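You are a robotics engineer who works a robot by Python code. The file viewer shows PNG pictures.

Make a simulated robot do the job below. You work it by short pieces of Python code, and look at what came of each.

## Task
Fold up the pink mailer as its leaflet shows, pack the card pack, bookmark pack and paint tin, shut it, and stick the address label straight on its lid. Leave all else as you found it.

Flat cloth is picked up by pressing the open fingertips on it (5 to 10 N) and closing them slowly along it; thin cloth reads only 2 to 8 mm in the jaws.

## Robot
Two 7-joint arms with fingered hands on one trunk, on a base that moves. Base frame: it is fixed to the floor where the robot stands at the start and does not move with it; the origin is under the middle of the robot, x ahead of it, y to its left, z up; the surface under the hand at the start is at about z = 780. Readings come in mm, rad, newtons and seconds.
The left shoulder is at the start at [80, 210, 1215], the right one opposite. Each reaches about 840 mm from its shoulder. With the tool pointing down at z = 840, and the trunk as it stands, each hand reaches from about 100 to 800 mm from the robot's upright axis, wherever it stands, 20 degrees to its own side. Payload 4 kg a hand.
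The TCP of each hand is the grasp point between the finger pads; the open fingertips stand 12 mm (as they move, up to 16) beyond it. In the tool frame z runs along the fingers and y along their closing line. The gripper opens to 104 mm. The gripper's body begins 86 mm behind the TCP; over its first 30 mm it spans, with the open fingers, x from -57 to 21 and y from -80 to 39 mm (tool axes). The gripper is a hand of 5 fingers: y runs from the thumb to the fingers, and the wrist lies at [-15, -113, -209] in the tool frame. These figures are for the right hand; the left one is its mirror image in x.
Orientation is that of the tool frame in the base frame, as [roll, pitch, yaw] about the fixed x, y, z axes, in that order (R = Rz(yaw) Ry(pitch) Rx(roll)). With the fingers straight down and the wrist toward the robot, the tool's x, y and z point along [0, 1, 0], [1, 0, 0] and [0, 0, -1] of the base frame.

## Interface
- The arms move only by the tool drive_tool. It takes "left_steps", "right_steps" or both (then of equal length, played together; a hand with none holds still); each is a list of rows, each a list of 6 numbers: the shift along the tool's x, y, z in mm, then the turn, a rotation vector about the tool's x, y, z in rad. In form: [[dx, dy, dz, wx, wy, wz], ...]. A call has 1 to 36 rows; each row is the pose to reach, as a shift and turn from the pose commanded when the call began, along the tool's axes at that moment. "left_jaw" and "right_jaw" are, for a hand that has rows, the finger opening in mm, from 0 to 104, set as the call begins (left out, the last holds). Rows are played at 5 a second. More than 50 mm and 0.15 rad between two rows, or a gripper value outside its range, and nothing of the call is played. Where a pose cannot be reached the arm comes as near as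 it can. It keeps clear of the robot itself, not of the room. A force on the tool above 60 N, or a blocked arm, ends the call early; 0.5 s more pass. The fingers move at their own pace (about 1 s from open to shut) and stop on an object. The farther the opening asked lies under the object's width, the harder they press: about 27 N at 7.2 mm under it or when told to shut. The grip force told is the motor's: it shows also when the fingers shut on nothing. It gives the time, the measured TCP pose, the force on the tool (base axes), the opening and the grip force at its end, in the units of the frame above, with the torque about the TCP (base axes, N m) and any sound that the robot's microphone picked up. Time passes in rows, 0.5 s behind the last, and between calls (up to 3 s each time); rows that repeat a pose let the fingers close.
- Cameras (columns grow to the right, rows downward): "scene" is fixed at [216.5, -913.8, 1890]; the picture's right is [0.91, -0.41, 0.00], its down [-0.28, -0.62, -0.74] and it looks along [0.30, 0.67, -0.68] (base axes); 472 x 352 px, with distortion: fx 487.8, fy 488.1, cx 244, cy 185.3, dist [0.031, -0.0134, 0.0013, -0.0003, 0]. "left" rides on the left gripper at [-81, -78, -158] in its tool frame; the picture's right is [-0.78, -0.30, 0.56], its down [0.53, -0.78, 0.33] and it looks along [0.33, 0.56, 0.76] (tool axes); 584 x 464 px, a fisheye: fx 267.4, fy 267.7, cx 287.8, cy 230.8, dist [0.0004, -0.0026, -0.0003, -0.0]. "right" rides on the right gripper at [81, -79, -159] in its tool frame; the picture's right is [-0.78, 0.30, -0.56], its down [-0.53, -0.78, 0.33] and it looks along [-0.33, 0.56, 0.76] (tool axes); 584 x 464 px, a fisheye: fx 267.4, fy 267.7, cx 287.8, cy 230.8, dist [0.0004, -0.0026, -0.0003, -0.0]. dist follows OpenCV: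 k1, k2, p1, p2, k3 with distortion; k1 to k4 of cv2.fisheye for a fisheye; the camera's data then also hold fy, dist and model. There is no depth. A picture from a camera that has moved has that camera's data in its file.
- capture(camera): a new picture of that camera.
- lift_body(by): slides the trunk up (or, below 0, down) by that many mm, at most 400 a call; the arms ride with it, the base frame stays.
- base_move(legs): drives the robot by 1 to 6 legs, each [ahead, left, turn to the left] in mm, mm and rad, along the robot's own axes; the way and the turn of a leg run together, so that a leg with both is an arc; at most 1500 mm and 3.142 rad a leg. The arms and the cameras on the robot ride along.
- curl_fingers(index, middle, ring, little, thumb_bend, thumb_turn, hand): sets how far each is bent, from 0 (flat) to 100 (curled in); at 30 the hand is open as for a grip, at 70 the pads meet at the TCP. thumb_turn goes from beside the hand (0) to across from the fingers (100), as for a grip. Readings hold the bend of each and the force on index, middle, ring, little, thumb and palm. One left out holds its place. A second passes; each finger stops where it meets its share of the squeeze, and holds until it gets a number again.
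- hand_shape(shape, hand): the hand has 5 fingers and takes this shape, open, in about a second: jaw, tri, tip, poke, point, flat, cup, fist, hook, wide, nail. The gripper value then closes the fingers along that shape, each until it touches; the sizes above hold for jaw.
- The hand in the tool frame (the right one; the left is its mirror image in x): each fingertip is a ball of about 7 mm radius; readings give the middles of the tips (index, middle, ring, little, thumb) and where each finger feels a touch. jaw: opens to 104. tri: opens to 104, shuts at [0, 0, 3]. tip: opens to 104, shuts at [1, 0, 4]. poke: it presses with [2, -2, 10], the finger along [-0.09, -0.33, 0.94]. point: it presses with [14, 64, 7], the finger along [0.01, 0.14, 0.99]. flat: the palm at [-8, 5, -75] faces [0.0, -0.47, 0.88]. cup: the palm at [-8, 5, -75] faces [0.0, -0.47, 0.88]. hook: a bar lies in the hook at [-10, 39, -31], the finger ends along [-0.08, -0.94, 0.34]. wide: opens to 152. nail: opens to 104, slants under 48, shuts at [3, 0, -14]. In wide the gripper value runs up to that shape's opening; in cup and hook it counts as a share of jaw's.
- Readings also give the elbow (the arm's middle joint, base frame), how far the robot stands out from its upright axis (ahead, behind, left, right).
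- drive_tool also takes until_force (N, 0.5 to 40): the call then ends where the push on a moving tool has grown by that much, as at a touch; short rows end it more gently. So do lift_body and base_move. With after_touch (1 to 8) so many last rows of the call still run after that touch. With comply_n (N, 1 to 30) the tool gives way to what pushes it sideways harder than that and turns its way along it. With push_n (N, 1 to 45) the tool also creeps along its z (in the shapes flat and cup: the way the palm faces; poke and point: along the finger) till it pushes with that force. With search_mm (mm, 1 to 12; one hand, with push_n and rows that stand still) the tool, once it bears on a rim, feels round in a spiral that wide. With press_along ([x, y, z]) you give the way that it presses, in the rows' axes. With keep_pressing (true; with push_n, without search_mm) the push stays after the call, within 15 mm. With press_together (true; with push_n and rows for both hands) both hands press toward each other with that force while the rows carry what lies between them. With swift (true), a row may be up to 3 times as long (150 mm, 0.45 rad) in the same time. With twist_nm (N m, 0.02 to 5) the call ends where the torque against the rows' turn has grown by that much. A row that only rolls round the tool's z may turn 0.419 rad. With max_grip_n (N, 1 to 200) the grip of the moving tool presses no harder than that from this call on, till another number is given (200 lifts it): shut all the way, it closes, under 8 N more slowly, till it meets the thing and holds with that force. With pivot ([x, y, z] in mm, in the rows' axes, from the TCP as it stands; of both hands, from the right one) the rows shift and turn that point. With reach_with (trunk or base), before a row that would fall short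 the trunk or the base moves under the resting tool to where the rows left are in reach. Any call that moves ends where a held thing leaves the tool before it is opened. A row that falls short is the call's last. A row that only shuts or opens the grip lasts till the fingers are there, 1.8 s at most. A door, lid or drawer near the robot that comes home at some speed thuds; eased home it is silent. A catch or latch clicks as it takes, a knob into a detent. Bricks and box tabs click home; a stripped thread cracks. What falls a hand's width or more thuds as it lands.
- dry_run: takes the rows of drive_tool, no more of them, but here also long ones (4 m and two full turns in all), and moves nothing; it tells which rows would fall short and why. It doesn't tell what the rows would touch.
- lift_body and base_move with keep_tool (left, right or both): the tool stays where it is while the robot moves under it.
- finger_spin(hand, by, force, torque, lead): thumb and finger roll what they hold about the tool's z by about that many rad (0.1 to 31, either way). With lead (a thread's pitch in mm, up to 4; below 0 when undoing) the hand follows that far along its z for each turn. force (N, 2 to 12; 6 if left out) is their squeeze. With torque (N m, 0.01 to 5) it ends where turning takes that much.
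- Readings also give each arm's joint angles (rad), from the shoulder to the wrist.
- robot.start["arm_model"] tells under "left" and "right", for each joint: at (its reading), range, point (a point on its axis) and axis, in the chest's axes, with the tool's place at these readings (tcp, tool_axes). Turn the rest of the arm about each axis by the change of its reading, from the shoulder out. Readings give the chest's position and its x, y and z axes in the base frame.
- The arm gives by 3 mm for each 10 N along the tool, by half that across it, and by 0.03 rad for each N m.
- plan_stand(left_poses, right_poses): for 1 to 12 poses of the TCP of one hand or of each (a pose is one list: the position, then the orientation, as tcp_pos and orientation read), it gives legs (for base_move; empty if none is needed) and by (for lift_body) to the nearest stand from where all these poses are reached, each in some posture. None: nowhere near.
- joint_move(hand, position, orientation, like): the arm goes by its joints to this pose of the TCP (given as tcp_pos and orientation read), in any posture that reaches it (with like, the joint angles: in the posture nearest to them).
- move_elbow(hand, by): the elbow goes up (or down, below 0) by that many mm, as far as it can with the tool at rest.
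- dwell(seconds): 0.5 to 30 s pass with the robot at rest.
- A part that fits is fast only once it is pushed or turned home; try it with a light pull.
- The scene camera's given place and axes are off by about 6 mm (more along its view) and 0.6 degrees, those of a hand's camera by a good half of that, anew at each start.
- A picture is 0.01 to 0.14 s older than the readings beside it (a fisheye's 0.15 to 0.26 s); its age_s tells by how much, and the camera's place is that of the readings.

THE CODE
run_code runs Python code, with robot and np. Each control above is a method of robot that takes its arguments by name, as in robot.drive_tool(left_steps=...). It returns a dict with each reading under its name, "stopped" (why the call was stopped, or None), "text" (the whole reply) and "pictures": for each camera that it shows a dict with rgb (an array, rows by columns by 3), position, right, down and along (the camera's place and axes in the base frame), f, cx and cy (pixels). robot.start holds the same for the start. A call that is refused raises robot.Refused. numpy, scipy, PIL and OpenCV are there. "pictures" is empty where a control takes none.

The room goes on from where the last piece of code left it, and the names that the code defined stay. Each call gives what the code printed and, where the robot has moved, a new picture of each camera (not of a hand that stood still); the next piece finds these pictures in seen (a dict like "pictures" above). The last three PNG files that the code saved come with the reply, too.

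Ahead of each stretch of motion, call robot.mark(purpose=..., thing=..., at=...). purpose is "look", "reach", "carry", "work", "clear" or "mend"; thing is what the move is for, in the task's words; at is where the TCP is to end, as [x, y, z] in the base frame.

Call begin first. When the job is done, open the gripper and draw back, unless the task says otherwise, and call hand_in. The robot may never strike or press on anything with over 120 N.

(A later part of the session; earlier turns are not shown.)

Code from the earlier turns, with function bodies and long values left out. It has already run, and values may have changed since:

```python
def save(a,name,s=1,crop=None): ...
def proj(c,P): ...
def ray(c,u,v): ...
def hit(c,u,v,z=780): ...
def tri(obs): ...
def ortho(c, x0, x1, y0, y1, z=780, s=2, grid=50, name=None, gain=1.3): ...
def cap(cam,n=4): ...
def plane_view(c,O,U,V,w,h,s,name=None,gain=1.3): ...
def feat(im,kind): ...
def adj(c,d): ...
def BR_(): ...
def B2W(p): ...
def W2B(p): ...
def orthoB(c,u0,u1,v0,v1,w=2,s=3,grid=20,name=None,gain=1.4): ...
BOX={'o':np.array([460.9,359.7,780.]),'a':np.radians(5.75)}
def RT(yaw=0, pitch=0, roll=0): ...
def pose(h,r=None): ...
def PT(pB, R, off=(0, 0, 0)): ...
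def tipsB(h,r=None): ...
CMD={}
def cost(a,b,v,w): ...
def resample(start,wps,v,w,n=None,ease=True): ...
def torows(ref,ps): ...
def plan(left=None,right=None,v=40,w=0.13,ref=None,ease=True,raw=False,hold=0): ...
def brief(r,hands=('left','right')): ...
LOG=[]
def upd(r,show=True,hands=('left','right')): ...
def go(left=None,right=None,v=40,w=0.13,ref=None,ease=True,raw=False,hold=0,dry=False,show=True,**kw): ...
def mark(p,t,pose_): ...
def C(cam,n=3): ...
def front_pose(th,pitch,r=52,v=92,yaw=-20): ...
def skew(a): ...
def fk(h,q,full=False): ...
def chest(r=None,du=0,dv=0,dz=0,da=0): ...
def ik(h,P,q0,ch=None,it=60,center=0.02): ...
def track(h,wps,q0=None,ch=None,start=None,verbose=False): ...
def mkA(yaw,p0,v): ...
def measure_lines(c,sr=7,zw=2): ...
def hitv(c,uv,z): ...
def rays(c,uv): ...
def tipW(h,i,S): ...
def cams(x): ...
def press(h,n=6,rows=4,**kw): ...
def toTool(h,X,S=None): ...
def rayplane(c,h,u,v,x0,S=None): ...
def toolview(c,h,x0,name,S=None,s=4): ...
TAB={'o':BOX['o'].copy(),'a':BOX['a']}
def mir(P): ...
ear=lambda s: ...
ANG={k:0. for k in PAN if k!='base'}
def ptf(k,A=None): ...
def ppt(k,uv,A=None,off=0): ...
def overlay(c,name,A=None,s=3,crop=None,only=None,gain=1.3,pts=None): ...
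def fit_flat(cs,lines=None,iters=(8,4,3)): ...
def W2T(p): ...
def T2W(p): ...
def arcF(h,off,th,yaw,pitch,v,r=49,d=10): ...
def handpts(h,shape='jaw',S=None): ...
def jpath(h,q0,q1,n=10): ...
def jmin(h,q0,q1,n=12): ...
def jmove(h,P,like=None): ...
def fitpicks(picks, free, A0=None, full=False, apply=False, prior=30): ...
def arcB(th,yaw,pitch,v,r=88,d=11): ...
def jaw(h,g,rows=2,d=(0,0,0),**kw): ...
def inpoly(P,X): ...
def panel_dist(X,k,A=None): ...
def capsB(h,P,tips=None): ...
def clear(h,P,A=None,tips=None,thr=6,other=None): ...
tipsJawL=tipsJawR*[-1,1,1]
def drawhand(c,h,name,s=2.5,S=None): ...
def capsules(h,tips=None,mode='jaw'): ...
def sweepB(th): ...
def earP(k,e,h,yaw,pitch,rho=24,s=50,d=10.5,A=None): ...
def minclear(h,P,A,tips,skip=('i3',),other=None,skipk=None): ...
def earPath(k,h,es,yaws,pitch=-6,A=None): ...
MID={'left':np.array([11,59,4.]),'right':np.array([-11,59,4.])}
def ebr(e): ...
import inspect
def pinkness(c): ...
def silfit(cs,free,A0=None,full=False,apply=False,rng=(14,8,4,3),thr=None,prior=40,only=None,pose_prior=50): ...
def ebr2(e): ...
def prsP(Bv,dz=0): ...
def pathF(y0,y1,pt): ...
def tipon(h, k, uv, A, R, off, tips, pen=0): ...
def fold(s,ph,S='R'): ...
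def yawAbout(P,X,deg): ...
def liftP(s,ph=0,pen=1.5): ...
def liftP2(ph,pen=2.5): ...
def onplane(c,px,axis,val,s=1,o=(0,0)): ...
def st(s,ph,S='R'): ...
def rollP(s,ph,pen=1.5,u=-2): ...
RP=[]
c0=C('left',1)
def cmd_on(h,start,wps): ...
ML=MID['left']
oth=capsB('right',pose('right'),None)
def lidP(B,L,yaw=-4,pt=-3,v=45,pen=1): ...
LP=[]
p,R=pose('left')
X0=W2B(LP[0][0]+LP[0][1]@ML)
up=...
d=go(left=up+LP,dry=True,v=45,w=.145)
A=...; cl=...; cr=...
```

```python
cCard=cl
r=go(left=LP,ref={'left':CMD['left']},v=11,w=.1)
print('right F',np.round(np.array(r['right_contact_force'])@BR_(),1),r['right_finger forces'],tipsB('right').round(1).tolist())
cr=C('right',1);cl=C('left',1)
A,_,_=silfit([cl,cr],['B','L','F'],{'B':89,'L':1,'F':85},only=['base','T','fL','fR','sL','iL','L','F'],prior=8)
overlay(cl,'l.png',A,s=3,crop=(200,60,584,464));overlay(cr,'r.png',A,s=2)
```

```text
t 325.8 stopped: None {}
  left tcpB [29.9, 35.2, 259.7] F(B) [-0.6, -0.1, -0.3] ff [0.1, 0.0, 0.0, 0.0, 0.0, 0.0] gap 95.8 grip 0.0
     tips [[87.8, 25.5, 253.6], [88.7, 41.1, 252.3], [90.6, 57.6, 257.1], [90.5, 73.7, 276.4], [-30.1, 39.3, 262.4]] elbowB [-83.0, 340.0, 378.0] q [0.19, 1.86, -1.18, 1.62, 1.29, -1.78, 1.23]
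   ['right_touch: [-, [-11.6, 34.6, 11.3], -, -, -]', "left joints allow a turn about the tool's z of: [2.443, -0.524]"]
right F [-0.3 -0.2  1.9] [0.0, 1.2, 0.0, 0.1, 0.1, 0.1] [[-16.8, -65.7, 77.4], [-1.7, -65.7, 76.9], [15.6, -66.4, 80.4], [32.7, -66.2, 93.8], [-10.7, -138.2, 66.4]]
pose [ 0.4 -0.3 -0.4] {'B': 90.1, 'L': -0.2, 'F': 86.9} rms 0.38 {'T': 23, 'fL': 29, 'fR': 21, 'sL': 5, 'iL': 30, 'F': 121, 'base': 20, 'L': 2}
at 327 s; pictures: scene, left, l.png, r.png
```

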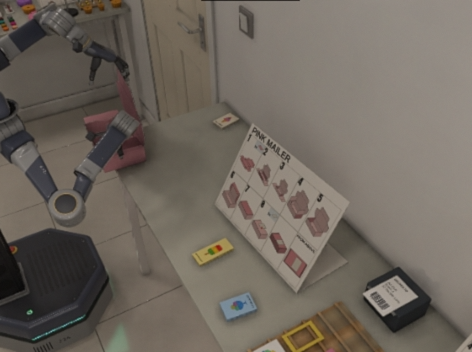

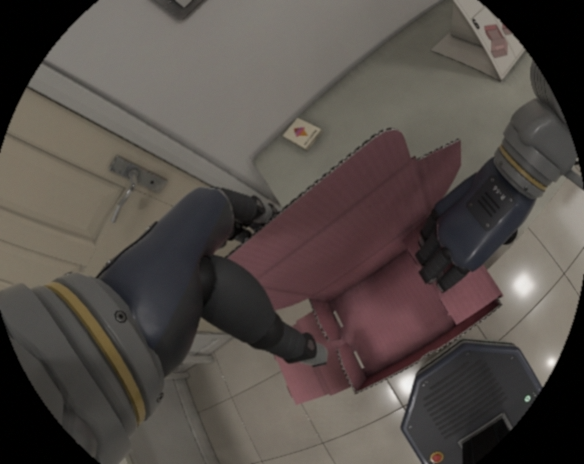

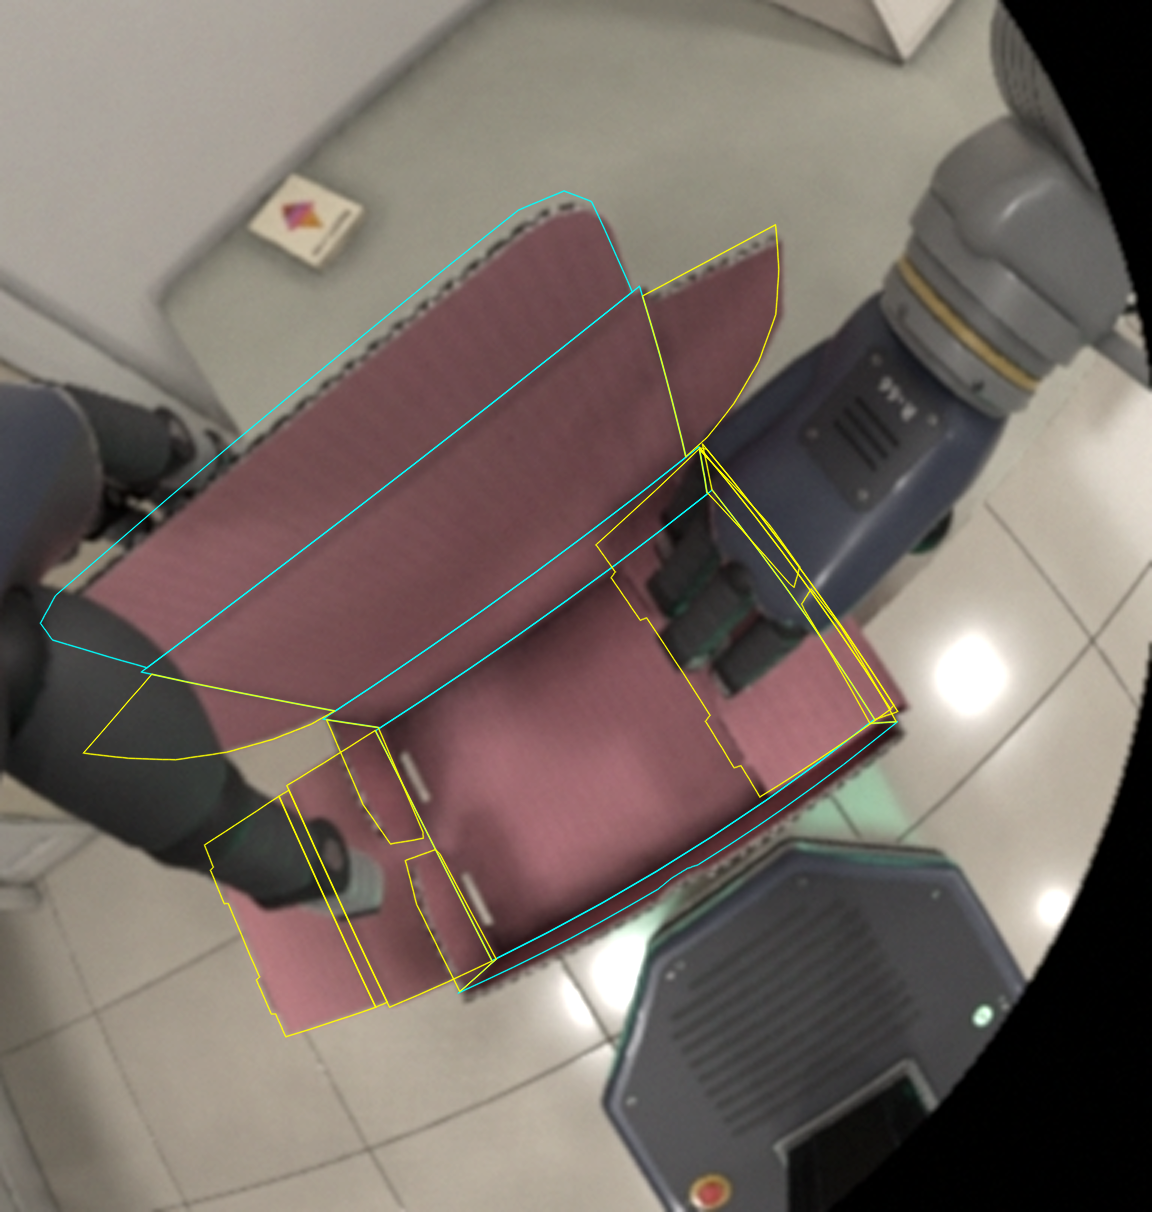

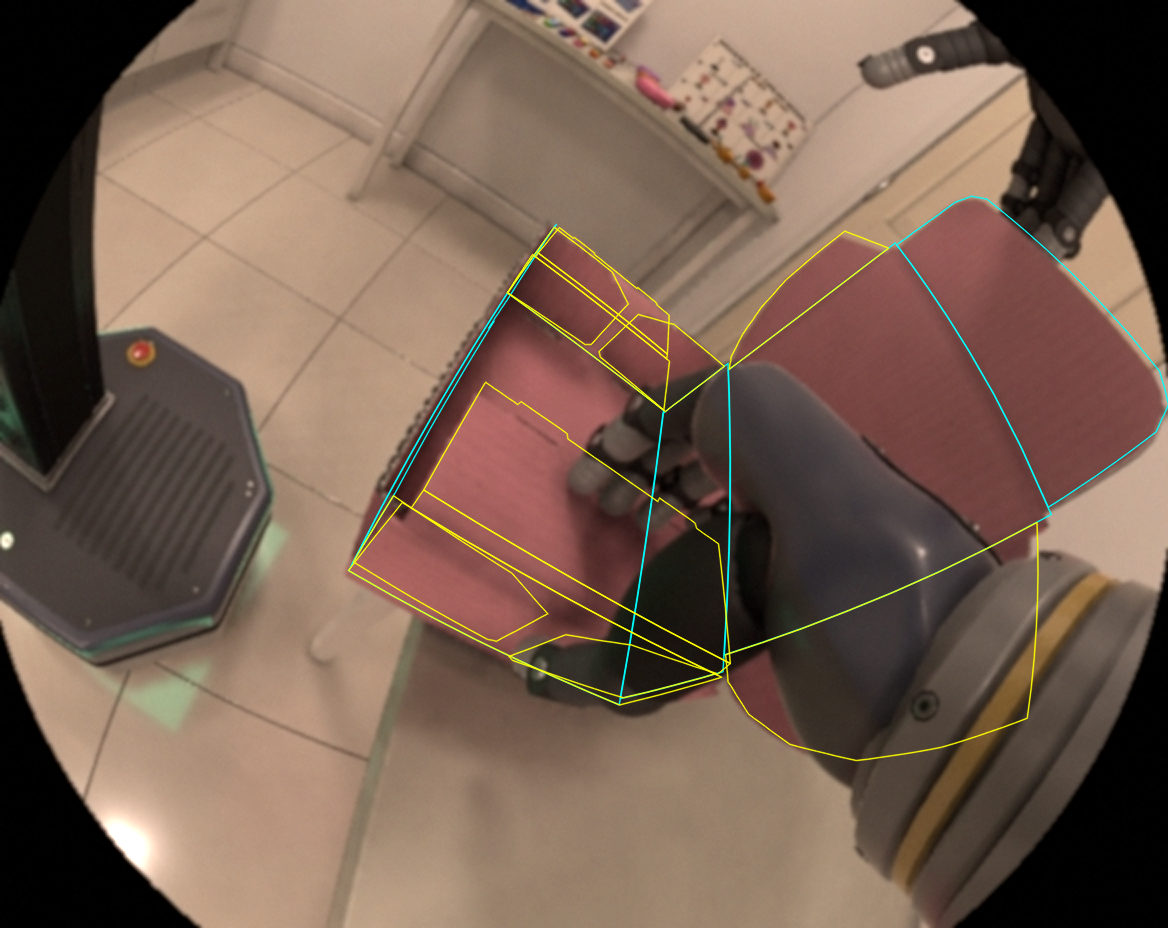

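```python
ANG.update(B=90,L=0,F=83)
def tipsG(g):
    y=g/2+7.3;return np.array([[6,y,4.2],[-11,y,4],[-27.5,y,0.3],[-43,y+1.5,-12],[0.3,-y,2.6]])
def pinchP(h,vf,z,g,pt,u=-2):
    sg=1 if h=='right' else -1;T=tipsG(g)*[sg,1,1];return PT([u,vf*sg,z],RT(90*sg,pt),T[1])
SA=[pinchP('right',-66,66,46,8),pinchP('right',-67,53,46,5),pinchP('right',-72,40,46,3)]
for P,(s,ph) in zip(SA,[(88,108),(88,124),(89,142)]): print(clear('right',P,{**ANG,**st(s,ph)},tipsG(46),thr=9))
mark('work','mailer right inner flap',SA[-1])
r=go(right=SA,ref={'right':CMD['right']},v=5,w=.06,until_force=9,right_jaw=46)
cr=C('right',1);cl=C('left',1)
overlay(cl,'l.png',st(89,142),s=4,crop=(330,170,584,380));overlay(cr,'r.png',st(89,142),s=2)
```

```text
{'eFR:t3': 0, 'iR:i3': -4, 'iR:m3': -4, 'iR:r3': -1, 'rR:t2': 9, 'rR:t3': 5, 'sR:t2': 8, 'sR:t3': -2}
{'eFR:t3': 1, 'iR:i3': -3, 'iR:m3': -2, 'iR:r3': 1, 'sR:t2': 7, 'sR:t3': -1}
{'eFR:t3': 6, 'iR:i3': 0, 'iR:m3': 0, 'iR:r3': 2, 'sR:t3': 5}
t 329.6 stopped: stopped in row 9 (right hand): the held thing left the tool; the commanded pose is now the measured one {}
  right tcpB [-12.3, -96.3, 50.0] F(B) [-0.4, 0.2, 1.5] ff [0.0, 1.2, 0.0, 0.0, 0.0, 0.0] gap 46.0 grip 0.0
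     tips [[-18.5, -64.0, 47.2], [-1.8, -65.0, 48.0], [14.4, -64.7, 51.3], [30.4, -63.0, 63.8], [-11.9, -127.2, 45.9]] elbowB [-210.0, -412.0, 166.0] q [1.12, 1.11, -1.38, 1.83, 1.69, -1.4, -0.87]
   ['right_touch: [-, [-13.3, 28.7, 10.7], -, -, -]', "right joints allow a turn about the tool's z of: [1.92, -2.618]", 'stopped in row 9 (right hand): the held thing left the tool; the commanded pose is now the measured one']
at 331 s; pictures: scene, right, l.png, r.png
```

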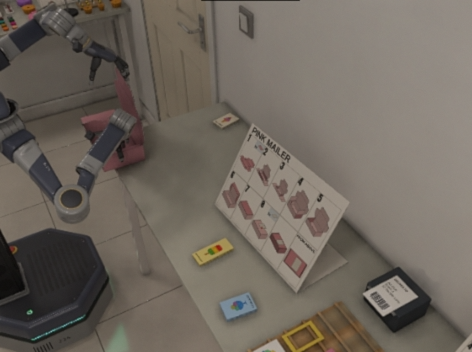

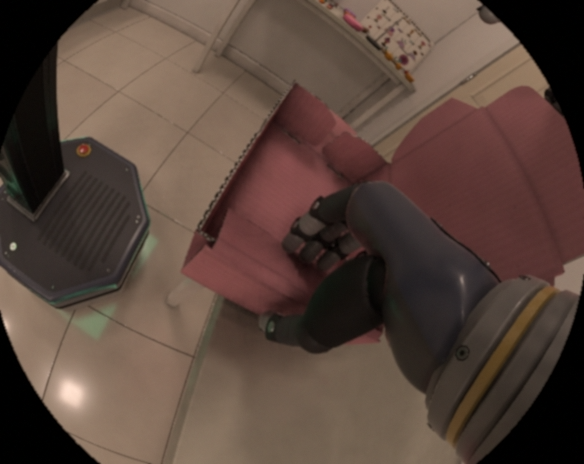

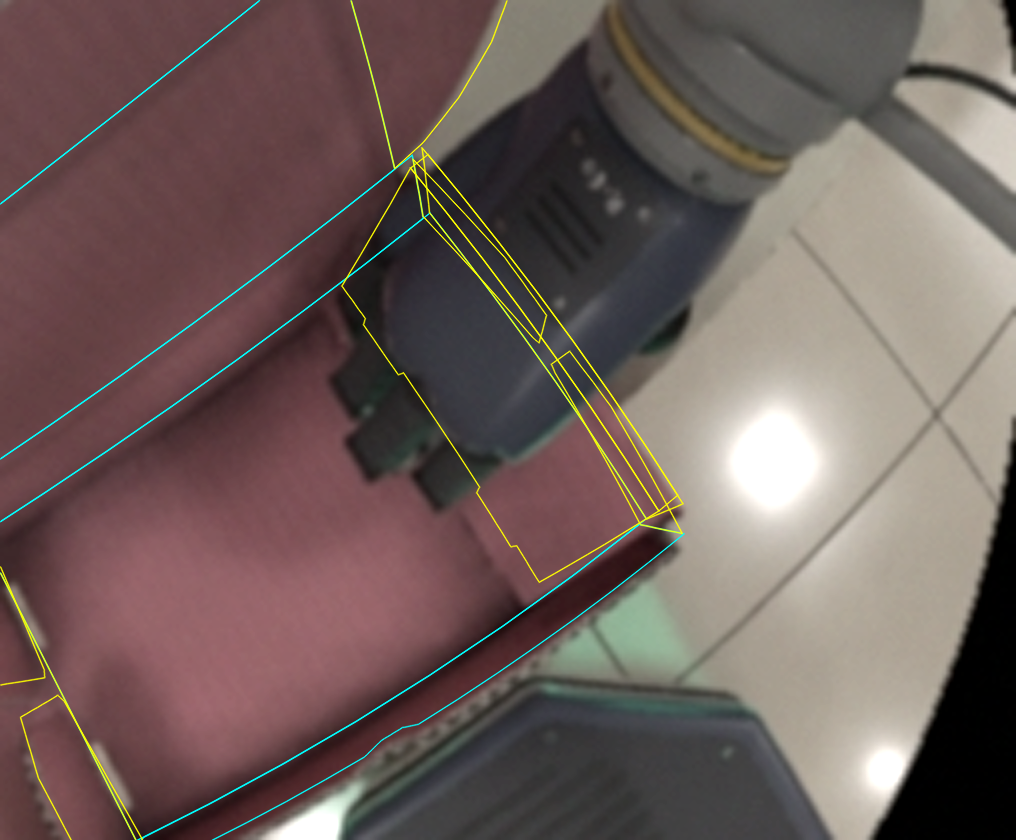

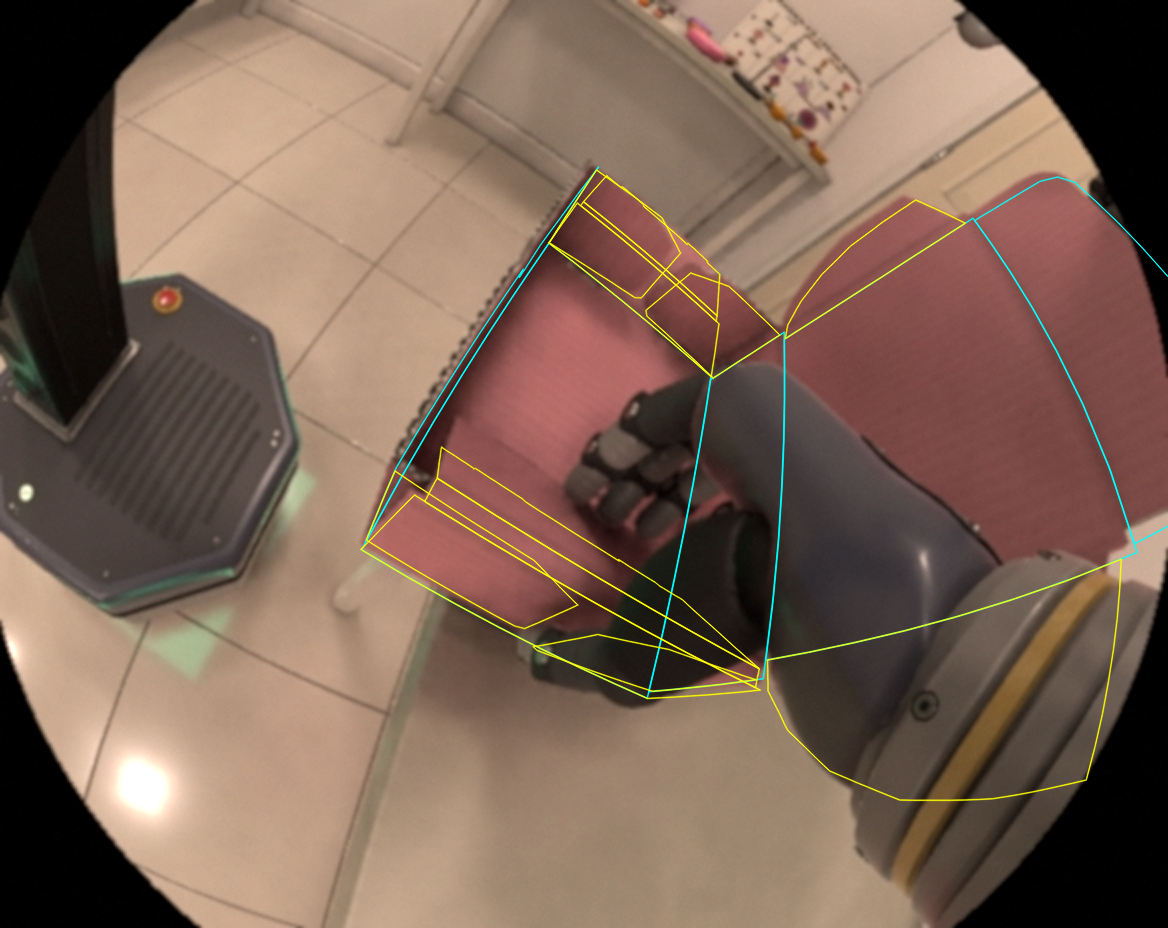

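```python
P1=[pinchP('right',-70,39,46,3),pinchP('right',-74,33,46,2)]
r=go(right=P1,v=8,w=.06,right_jaw=32,ease=False)
Pf=PT([-13,-112,28],RT(90,1))
r=go(right=[Pf],v=6,w=.06,right_jaw=0,hold=5,ease=False)
print(r['text'].split('\n')[-3:])
cr=C('right',1);cl=C('left',1)
overlay(cl,'l.png',st(90,180),s=4,crop=(330,170,584,380));overlay(cr,'r.png',st(90,180),s=2)
```

```text
t 333.7 stopped: None {}
  right tcpB [-13.3, -104.9, 34.6] F(B) [-0.3, 1.0, 0.3] ff [1.3, 0.0, 0.9, 0.0, 1.4, 0.1] gap 34.1 grip 6.3
     tips [[-19.2, -81.0, 32.3], [-2.4, -79.0, 31.3], [13.5, -83.1, 35.3], [30.0, -82.6, 47.5], [-13.5, -125.0, 31.6]] elbowB [-219.0, -415.0, 159.0] q [1.16, 1.08, -1.41, 1.83, 1.66, -1.39, -0.9]
   ['right_touch: [[5.6, 17.1, 5.6], -, [-27.6, 16.6, 3.1], -, [1.2, -13.0, 1.7]]', "right joints allow a turn about the tool's z of: [1.92, -2.618]"]
t 335.8 stopped: None {}
  right tcpB [-12.0, -111.2, 29.5] F(B) [-0.5, -2.5, 3.0] ff [9.3, 3.8, 0.9, 2.0, 17.3, 0.0] gap 13.5 grip 24.4
     tips [[-17.5, -100.5, 26.3], [-1.0, -99.3, 28.0], [15.0, -98.1, 30.8], [30.8, -98.7, 41.8], [-12.7, -118.7, 28.4]] elbowB [-219.0, -417.0, 162.0] q [1.16, 1.09, -1.42, 1.81, 1.65, -1.41, -0.92]
   ['right_touch: [[6.6, 6.8, 3.7], [-11.3, 6.7, 1.9], [-26.3, 6.6, -1.7], [-42.3, 7.5, -11.8], [0.8, -3.4, 1.0]]', "right joints allow a turn about the tool's z of: [1.92, -2.618]"]
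['stands out: [531.0, 270.0, 346.0, 538.0]', 'chest position: [-45.4, 616.5, 1079.7]', 'chest axes: [[0.9948, 0.1019, -0.0022], [-0.1019, 0.9948, 0.0009], [0.0023, -0.0007, 1.0]]']
at 337 s; pictures: scene, right, l.png, r.png
```

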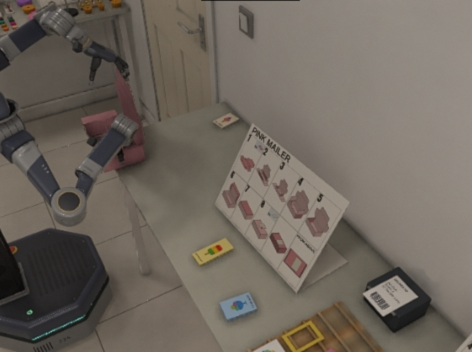

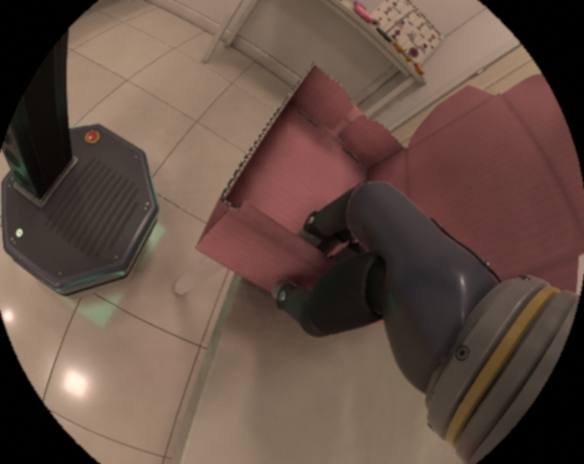

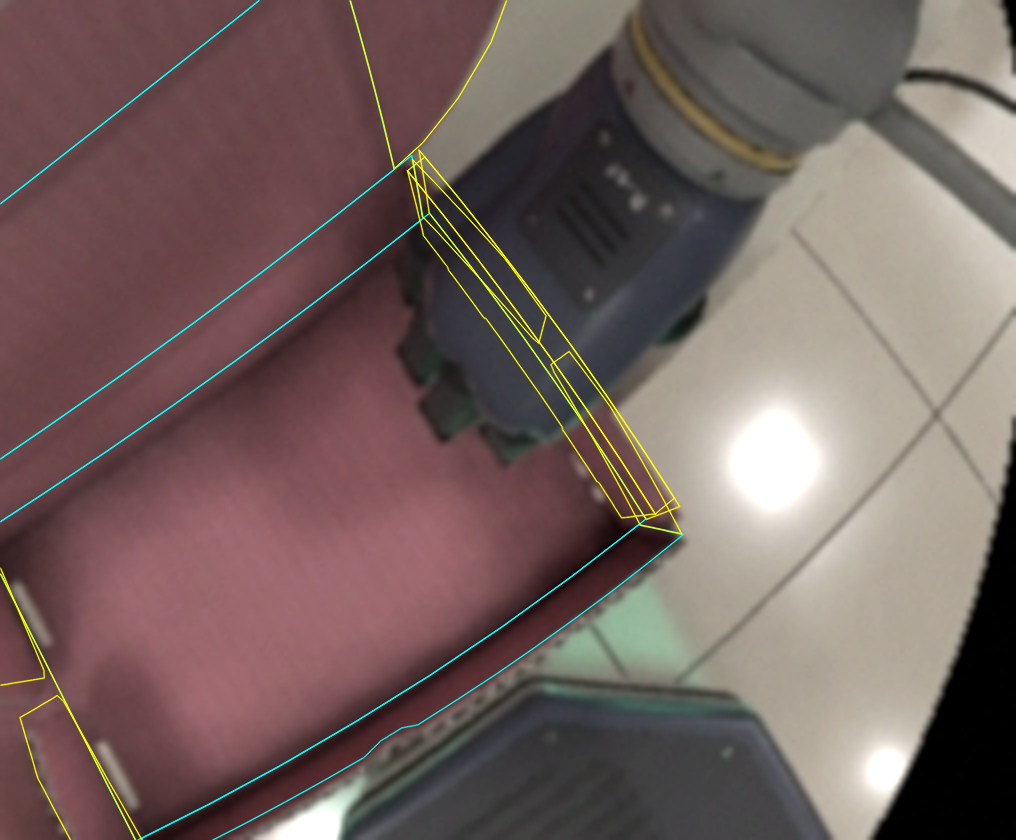

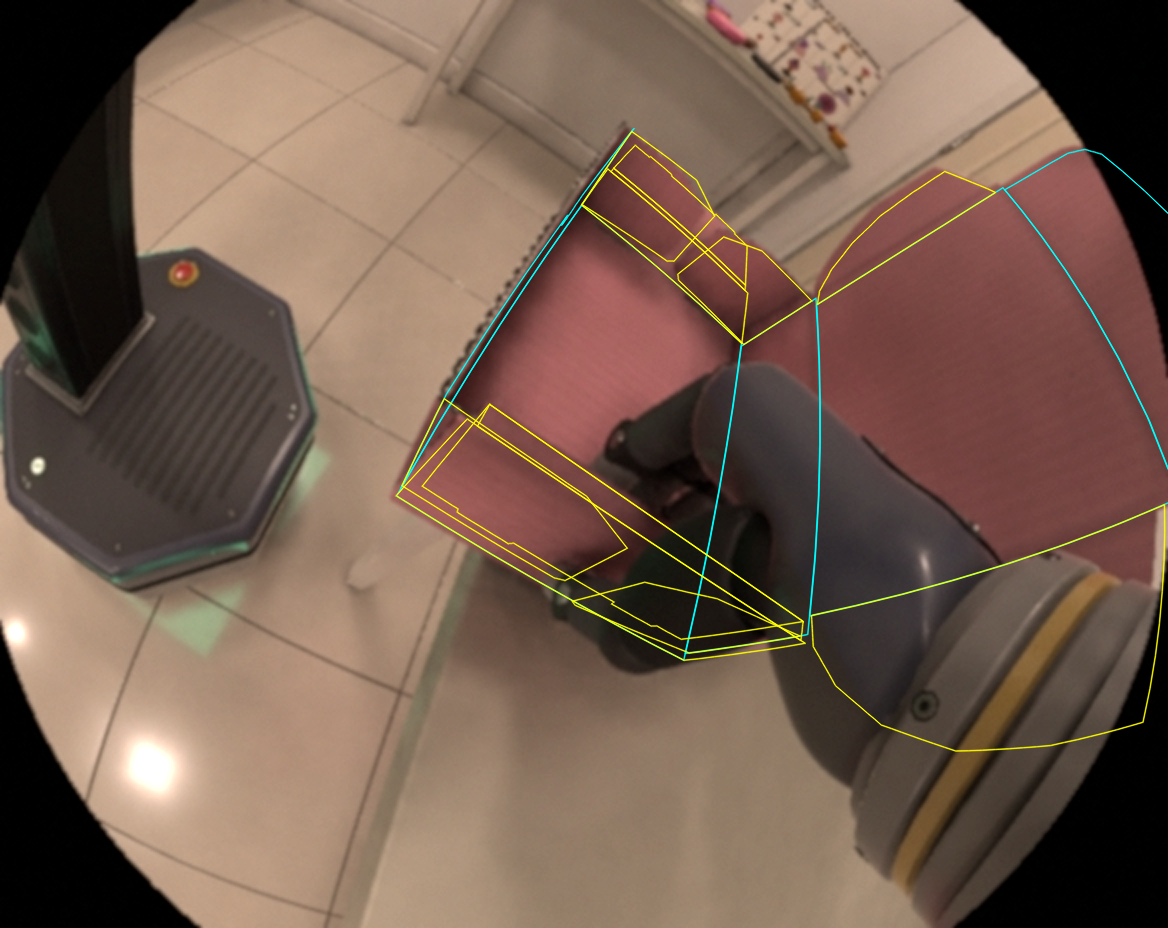

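```python
print(LOG[-1]['text'])
cl=C('left',4);cr=C('right',3)
a=np.clip(cl['rgb']*1.7,0,255).astype(np.uint8)
save(a,'l.png',10,(440,255,520,330));save(np.clip(cr['rgb']*1.4,0,255).astype(np.uint8),'r.png',7,(185,180,330,310))
```

```text
clock: 335.8
left_tcp_pos: [403.7, 631.8, 1040.1]
left_orientation: [-3.087, -0.004, 1.525]
left_contact_force: [0.5, -0.1, 0.3]
left_mean force: [0.2, -0.03, -0.09]
left_torque: [-0.01, 0.02, 0.03]
left_finger_gap: 95.8
left_grasp_force: 0.1
left_shape: jaw
left_bend: [31.0, 30.0, 30.0, 31.0, 34.0, 97.0]
left_finger forces: [0.2, 0.0, 0.0, 0.1, 0.1, 0.1]
left_fingertips: [[-5.5, 58.7, 3.0], [10.1, 58.5, 4.4], [26.7, 59.0, -0.4], [42.9, 56.7, -19.5], [-0.3, -60.2, 0.5]]
left_joint angles: [0.19, 1.854, -1.182, 1.621, 1.293, -1.777, 1.225]
left_elbow: [286.0, 935.4, 1156.0]
right_tcp_pos: [365.7, 484.4, 810.0]
right_orientation: [3.131, 0.0, -3.107]
right_contact_force: [-0.4, -2.5, 3.0]
right_mean force: [-0.57, -0.28, 4.08]
right_torque: [-0.04, 0.03, 0.11]
right_finger_gap: 13.5
right_grasp_force: 24.4
right_shape: jaw
right_bend: [68.0, 67.0, 67.0, 68.0, 66.0, 100.0]
right_finger forces: [9.3, 3.8, 0.9, 2.0, 17.3, 0.0]
right_fingertips: [[5.4, 10.7, 3.3], [-11.1, 11.8, 1.6], [-27.1, 12.9, -1.2], [-42.9, 12.3, -12.2], [0.7, -7.5, 1.0]]
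right_touch: [[6.6, 6.8, 3.7], [-11.3, 6.7, 1.9], [-26.3, 6.6, -1.7], [-42.3, 7.5, -11.8], [0.8, -3.4, 1.0]]
right_joint angles: [1.157, 1.091, -1.422, 1.812, 1.649, -1.408, -0.918]
right_elbow: [167.0, 172.9, 942.6]
right joints allow a turn about the tool's z of: [1.92, -2.618]
trunk travel left (down, up): [-456.0, 384.0]
robot x, y, heading: [-52.4, 613.5, 0.099]
stands out: [531.0, 270.0, 346.0, 538.0]
chest position: [-45.4, 616.5, 1079.7]
chest axes: [[0.9948, 0.1019, -0.0022], [-0.1019, 0.9948, 0.0009], [0.0023, -0.0007, 1.0]]
at 341 s; pictures: l.png, r.png
```

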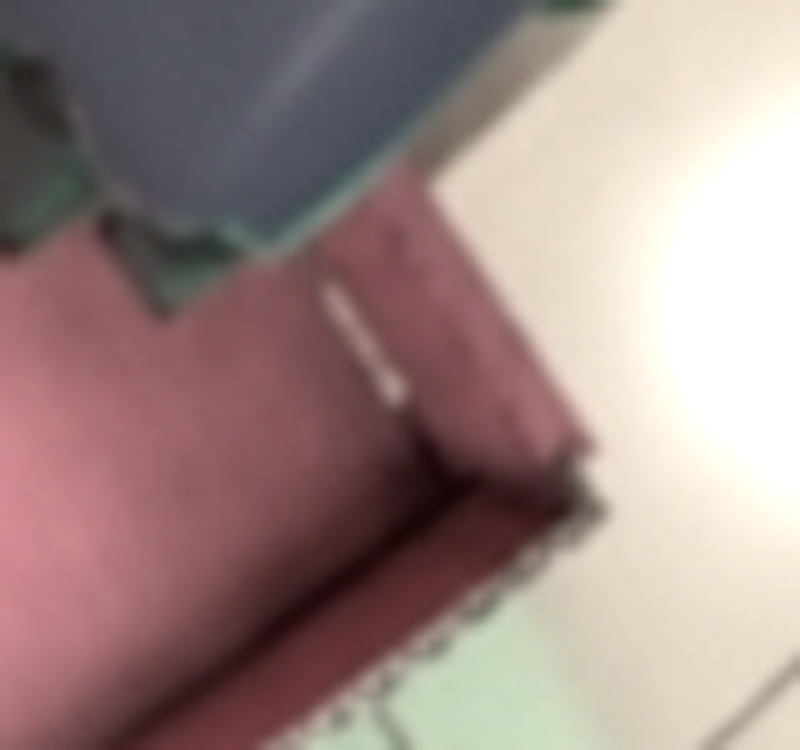

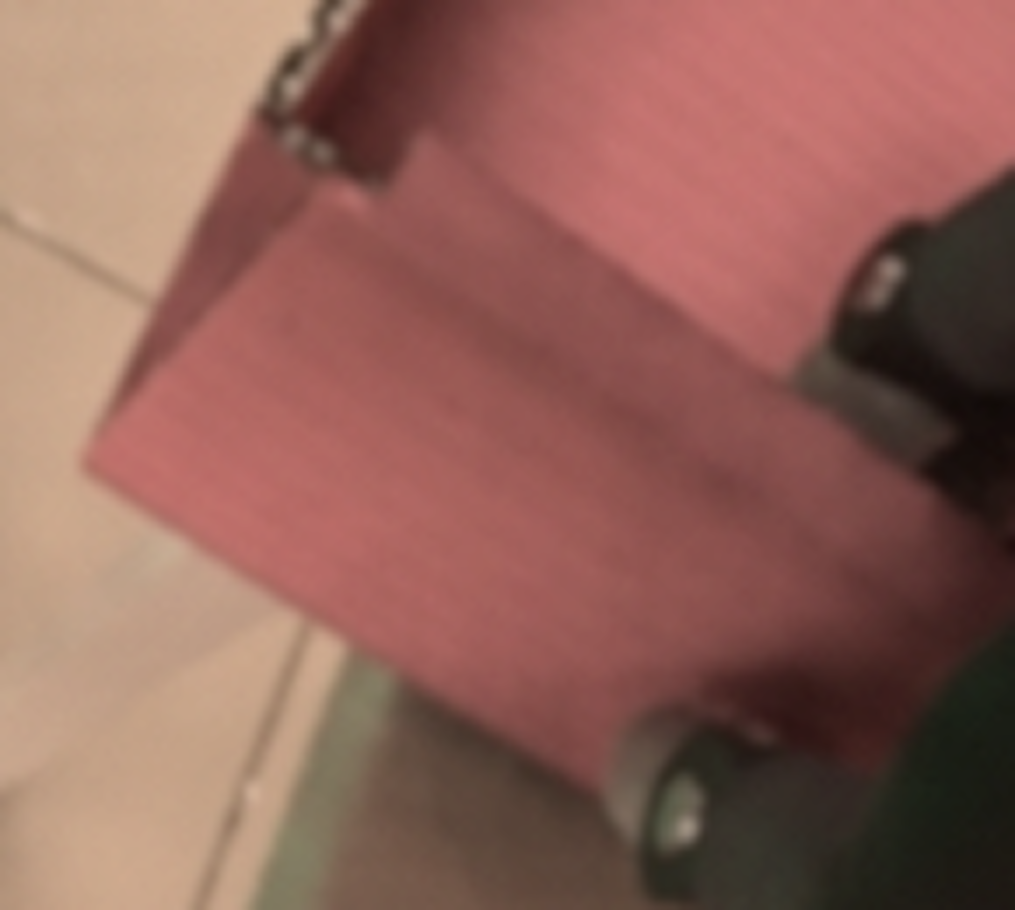

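```python
ANG.update(sR=90,rR=50,iR=130,F=81,B=90,L=1,eBR=90,eFR=90)
_=silfit([cl,cr],['B','L','F'],only=['base','T','fL','fR','sL','iL','L','F','sR'],prior=8,apply=True)
print(W2T(BOX['o']),np.degrees(BOX['a']),TAB)
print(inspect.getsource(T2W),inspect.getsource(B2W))
overlay(cl,'l.png',s=3,crop=(200,60,584,464));overlay(cr,'r.png',s=2)
```

```text
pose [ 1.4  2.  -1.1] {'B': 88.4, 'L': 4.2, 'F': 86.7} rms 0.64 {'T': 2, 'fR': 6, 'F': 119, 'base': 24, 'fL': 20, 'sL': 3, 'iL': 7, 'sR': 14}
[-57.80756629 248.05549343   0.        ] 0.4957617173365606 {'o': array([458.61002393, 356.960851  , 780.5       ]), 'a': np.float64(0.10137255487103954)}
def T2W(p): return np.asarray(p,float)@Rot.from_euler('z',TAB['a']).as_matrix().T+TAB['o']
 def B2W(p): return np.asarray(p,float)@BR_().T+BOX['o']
at 341 s; pictures: l.png, r.png
```

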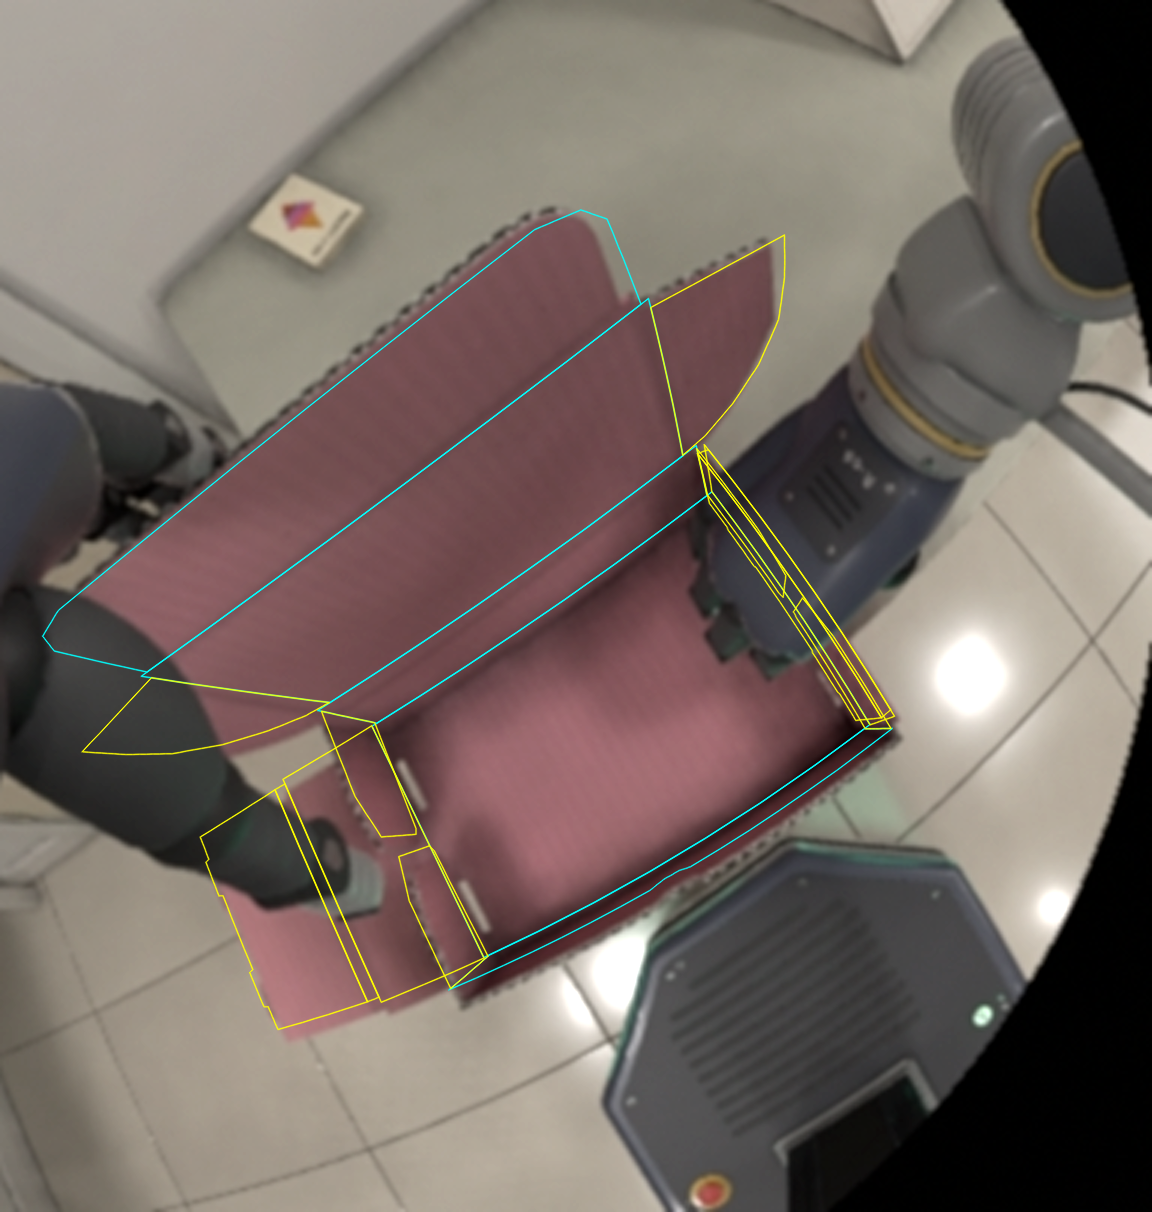

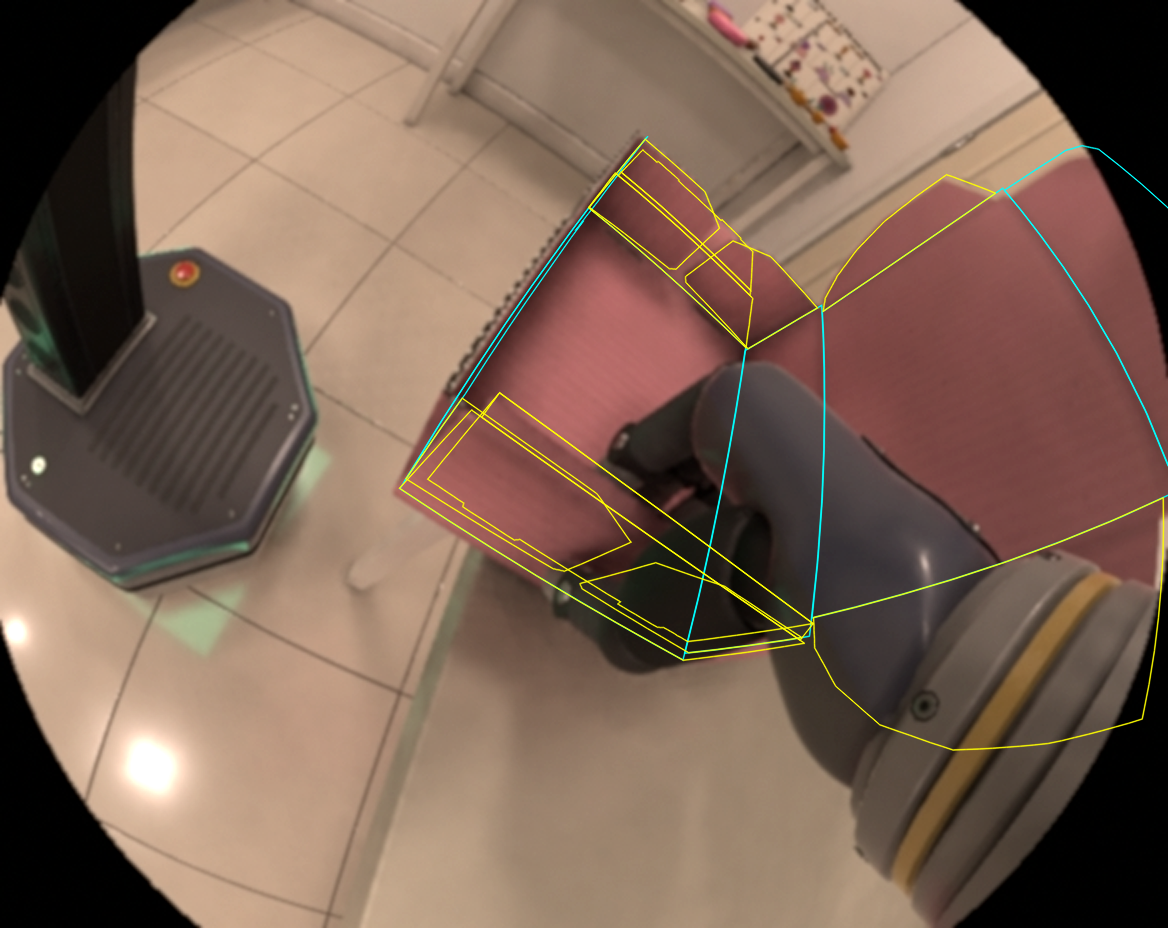

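```python
A,R_,t_=silfit([cl,cr],['B','L','F'],{'F':80,'L':1,'B':90},only=['base','T','fL','fR','sL','iL','L','F','sR'],prior=8,full=True,rng=(12,8,5,4,3))
r=upd(robot.dwell(seconds=0.5))
cs=C('scene',4);save(cs['rgb'],'s.png',7,(70,60,180,190))
```

```text
pose [-0.1  0.7  0.3 -1.5  0.6  3.2] {'B': 90.7, 'L': 4.1, 'F': 82.8} rms 0.55 {'T': 13, 'fR': 9, 'F': 119, 'base': 7, 'fL': 30, 'sL': 10, 'iL': 7, 'L': 1, 'sR': 12}
t 343.7 stopped: None {}
  left tcpB [27.9, 33.9, 259.6] F(B) [1.0, -0.2, -0.1] ff [0.4, 0.1, 0.0, 0.0, 0.0, 0.0] gap 95.1 grip 0.2
     tips [[86.1, 24.5, 254.0], [86.5, 40.9, 252.2], [88.2, 57.4, 257.0], [87.7, 73.5, 276.3], [-32.2, 36.8, 262.3]] elbowB [-87.0, 338.0, 375.0] q [0.19, 1.85, -1.18, 1.62, 1.29, -1.78, 1.23]
  right tcpB [-11.6, -112.9, 29.7] F(B) [0.1, -0.2, 3.5] ff [11.0, 4.5, 3.0, 1.5, 20.5, 0.0] gap 11.1 grip 27.2
     tips [[-16.3, -101.3, 26.3], [-1.7, -102.1, 27.2], [15.8, -102.3, 29.3], [30.9, -103.1, 42.9], [-11.9, -120.5, 28.8]] elbowB [-213.0, -417.0, 158.0] q [1.16, 1.09, -1.42, 1.81, 1.65, -1.41, -0.92]
   ['left_touch: [[-7.7, 46.1, -17.4], -, -, -, -]', 'right_touch: [[5.0, 5.4, 3.2], [-11.0, 5.4, 2.2], [-27.5, 5.4, -1.0], [-43.2, 4.1, -12.3], [-0.4, -3.5, 1.5]]']
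at 345 s; pictures: scene, s.png
```

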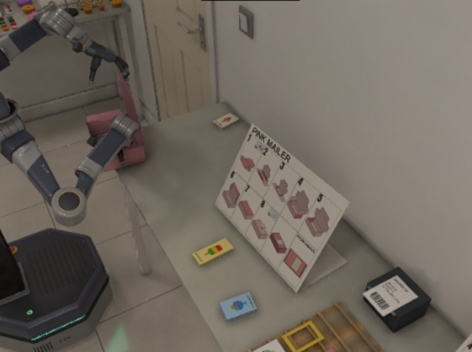

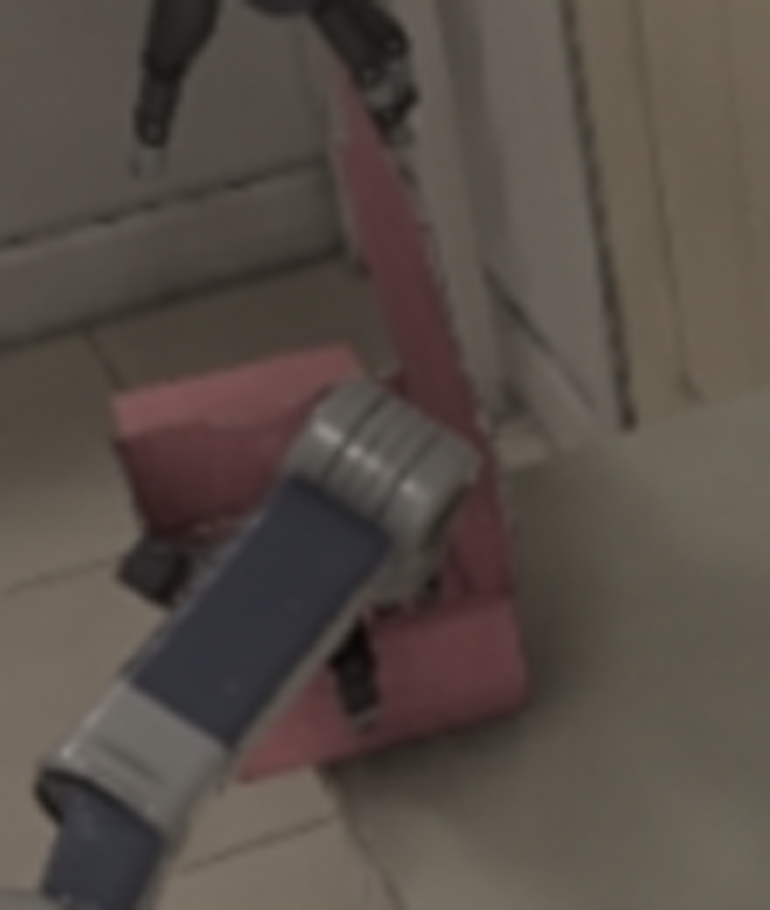

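```python
cl=C('left',3);cr=C('right',3)
A,R_,t_=silfit([cl,cr],['B','L','F'],{'F':82,'L':2,'B':90},only=['base','T','fL','fR','sL','iL','L','F','sR'],prior=8,full=True,rng=(12,8,5,4,3))
save(np.clip(cl['rgb']*1.7,0,255).astype(np.uint8),'l.png',10,(440,255,520,330))
overlay(cr,'r.png',A,s=7,crop=(185,180,330,310));save(np.clip(cr['rgb']*1.4,0,255).astype(np.uint8),'r2.png',7,(185,180,330,310))
```

```text
pose [ 1.9  1.1 -1.2 -3.4  1.   2.8] {'B': 90.1, 'L': 5.1, 'F': 84.7} rms 0.42 {'T': 15, 'fL': 38, 'fR': 13, 'sL': 9, 'iL': 16, 'F': 122, 'sR': 15, 'base': 20, 'L': 1}
at 349 s; pictures: l.png, r.png, r2.png
```

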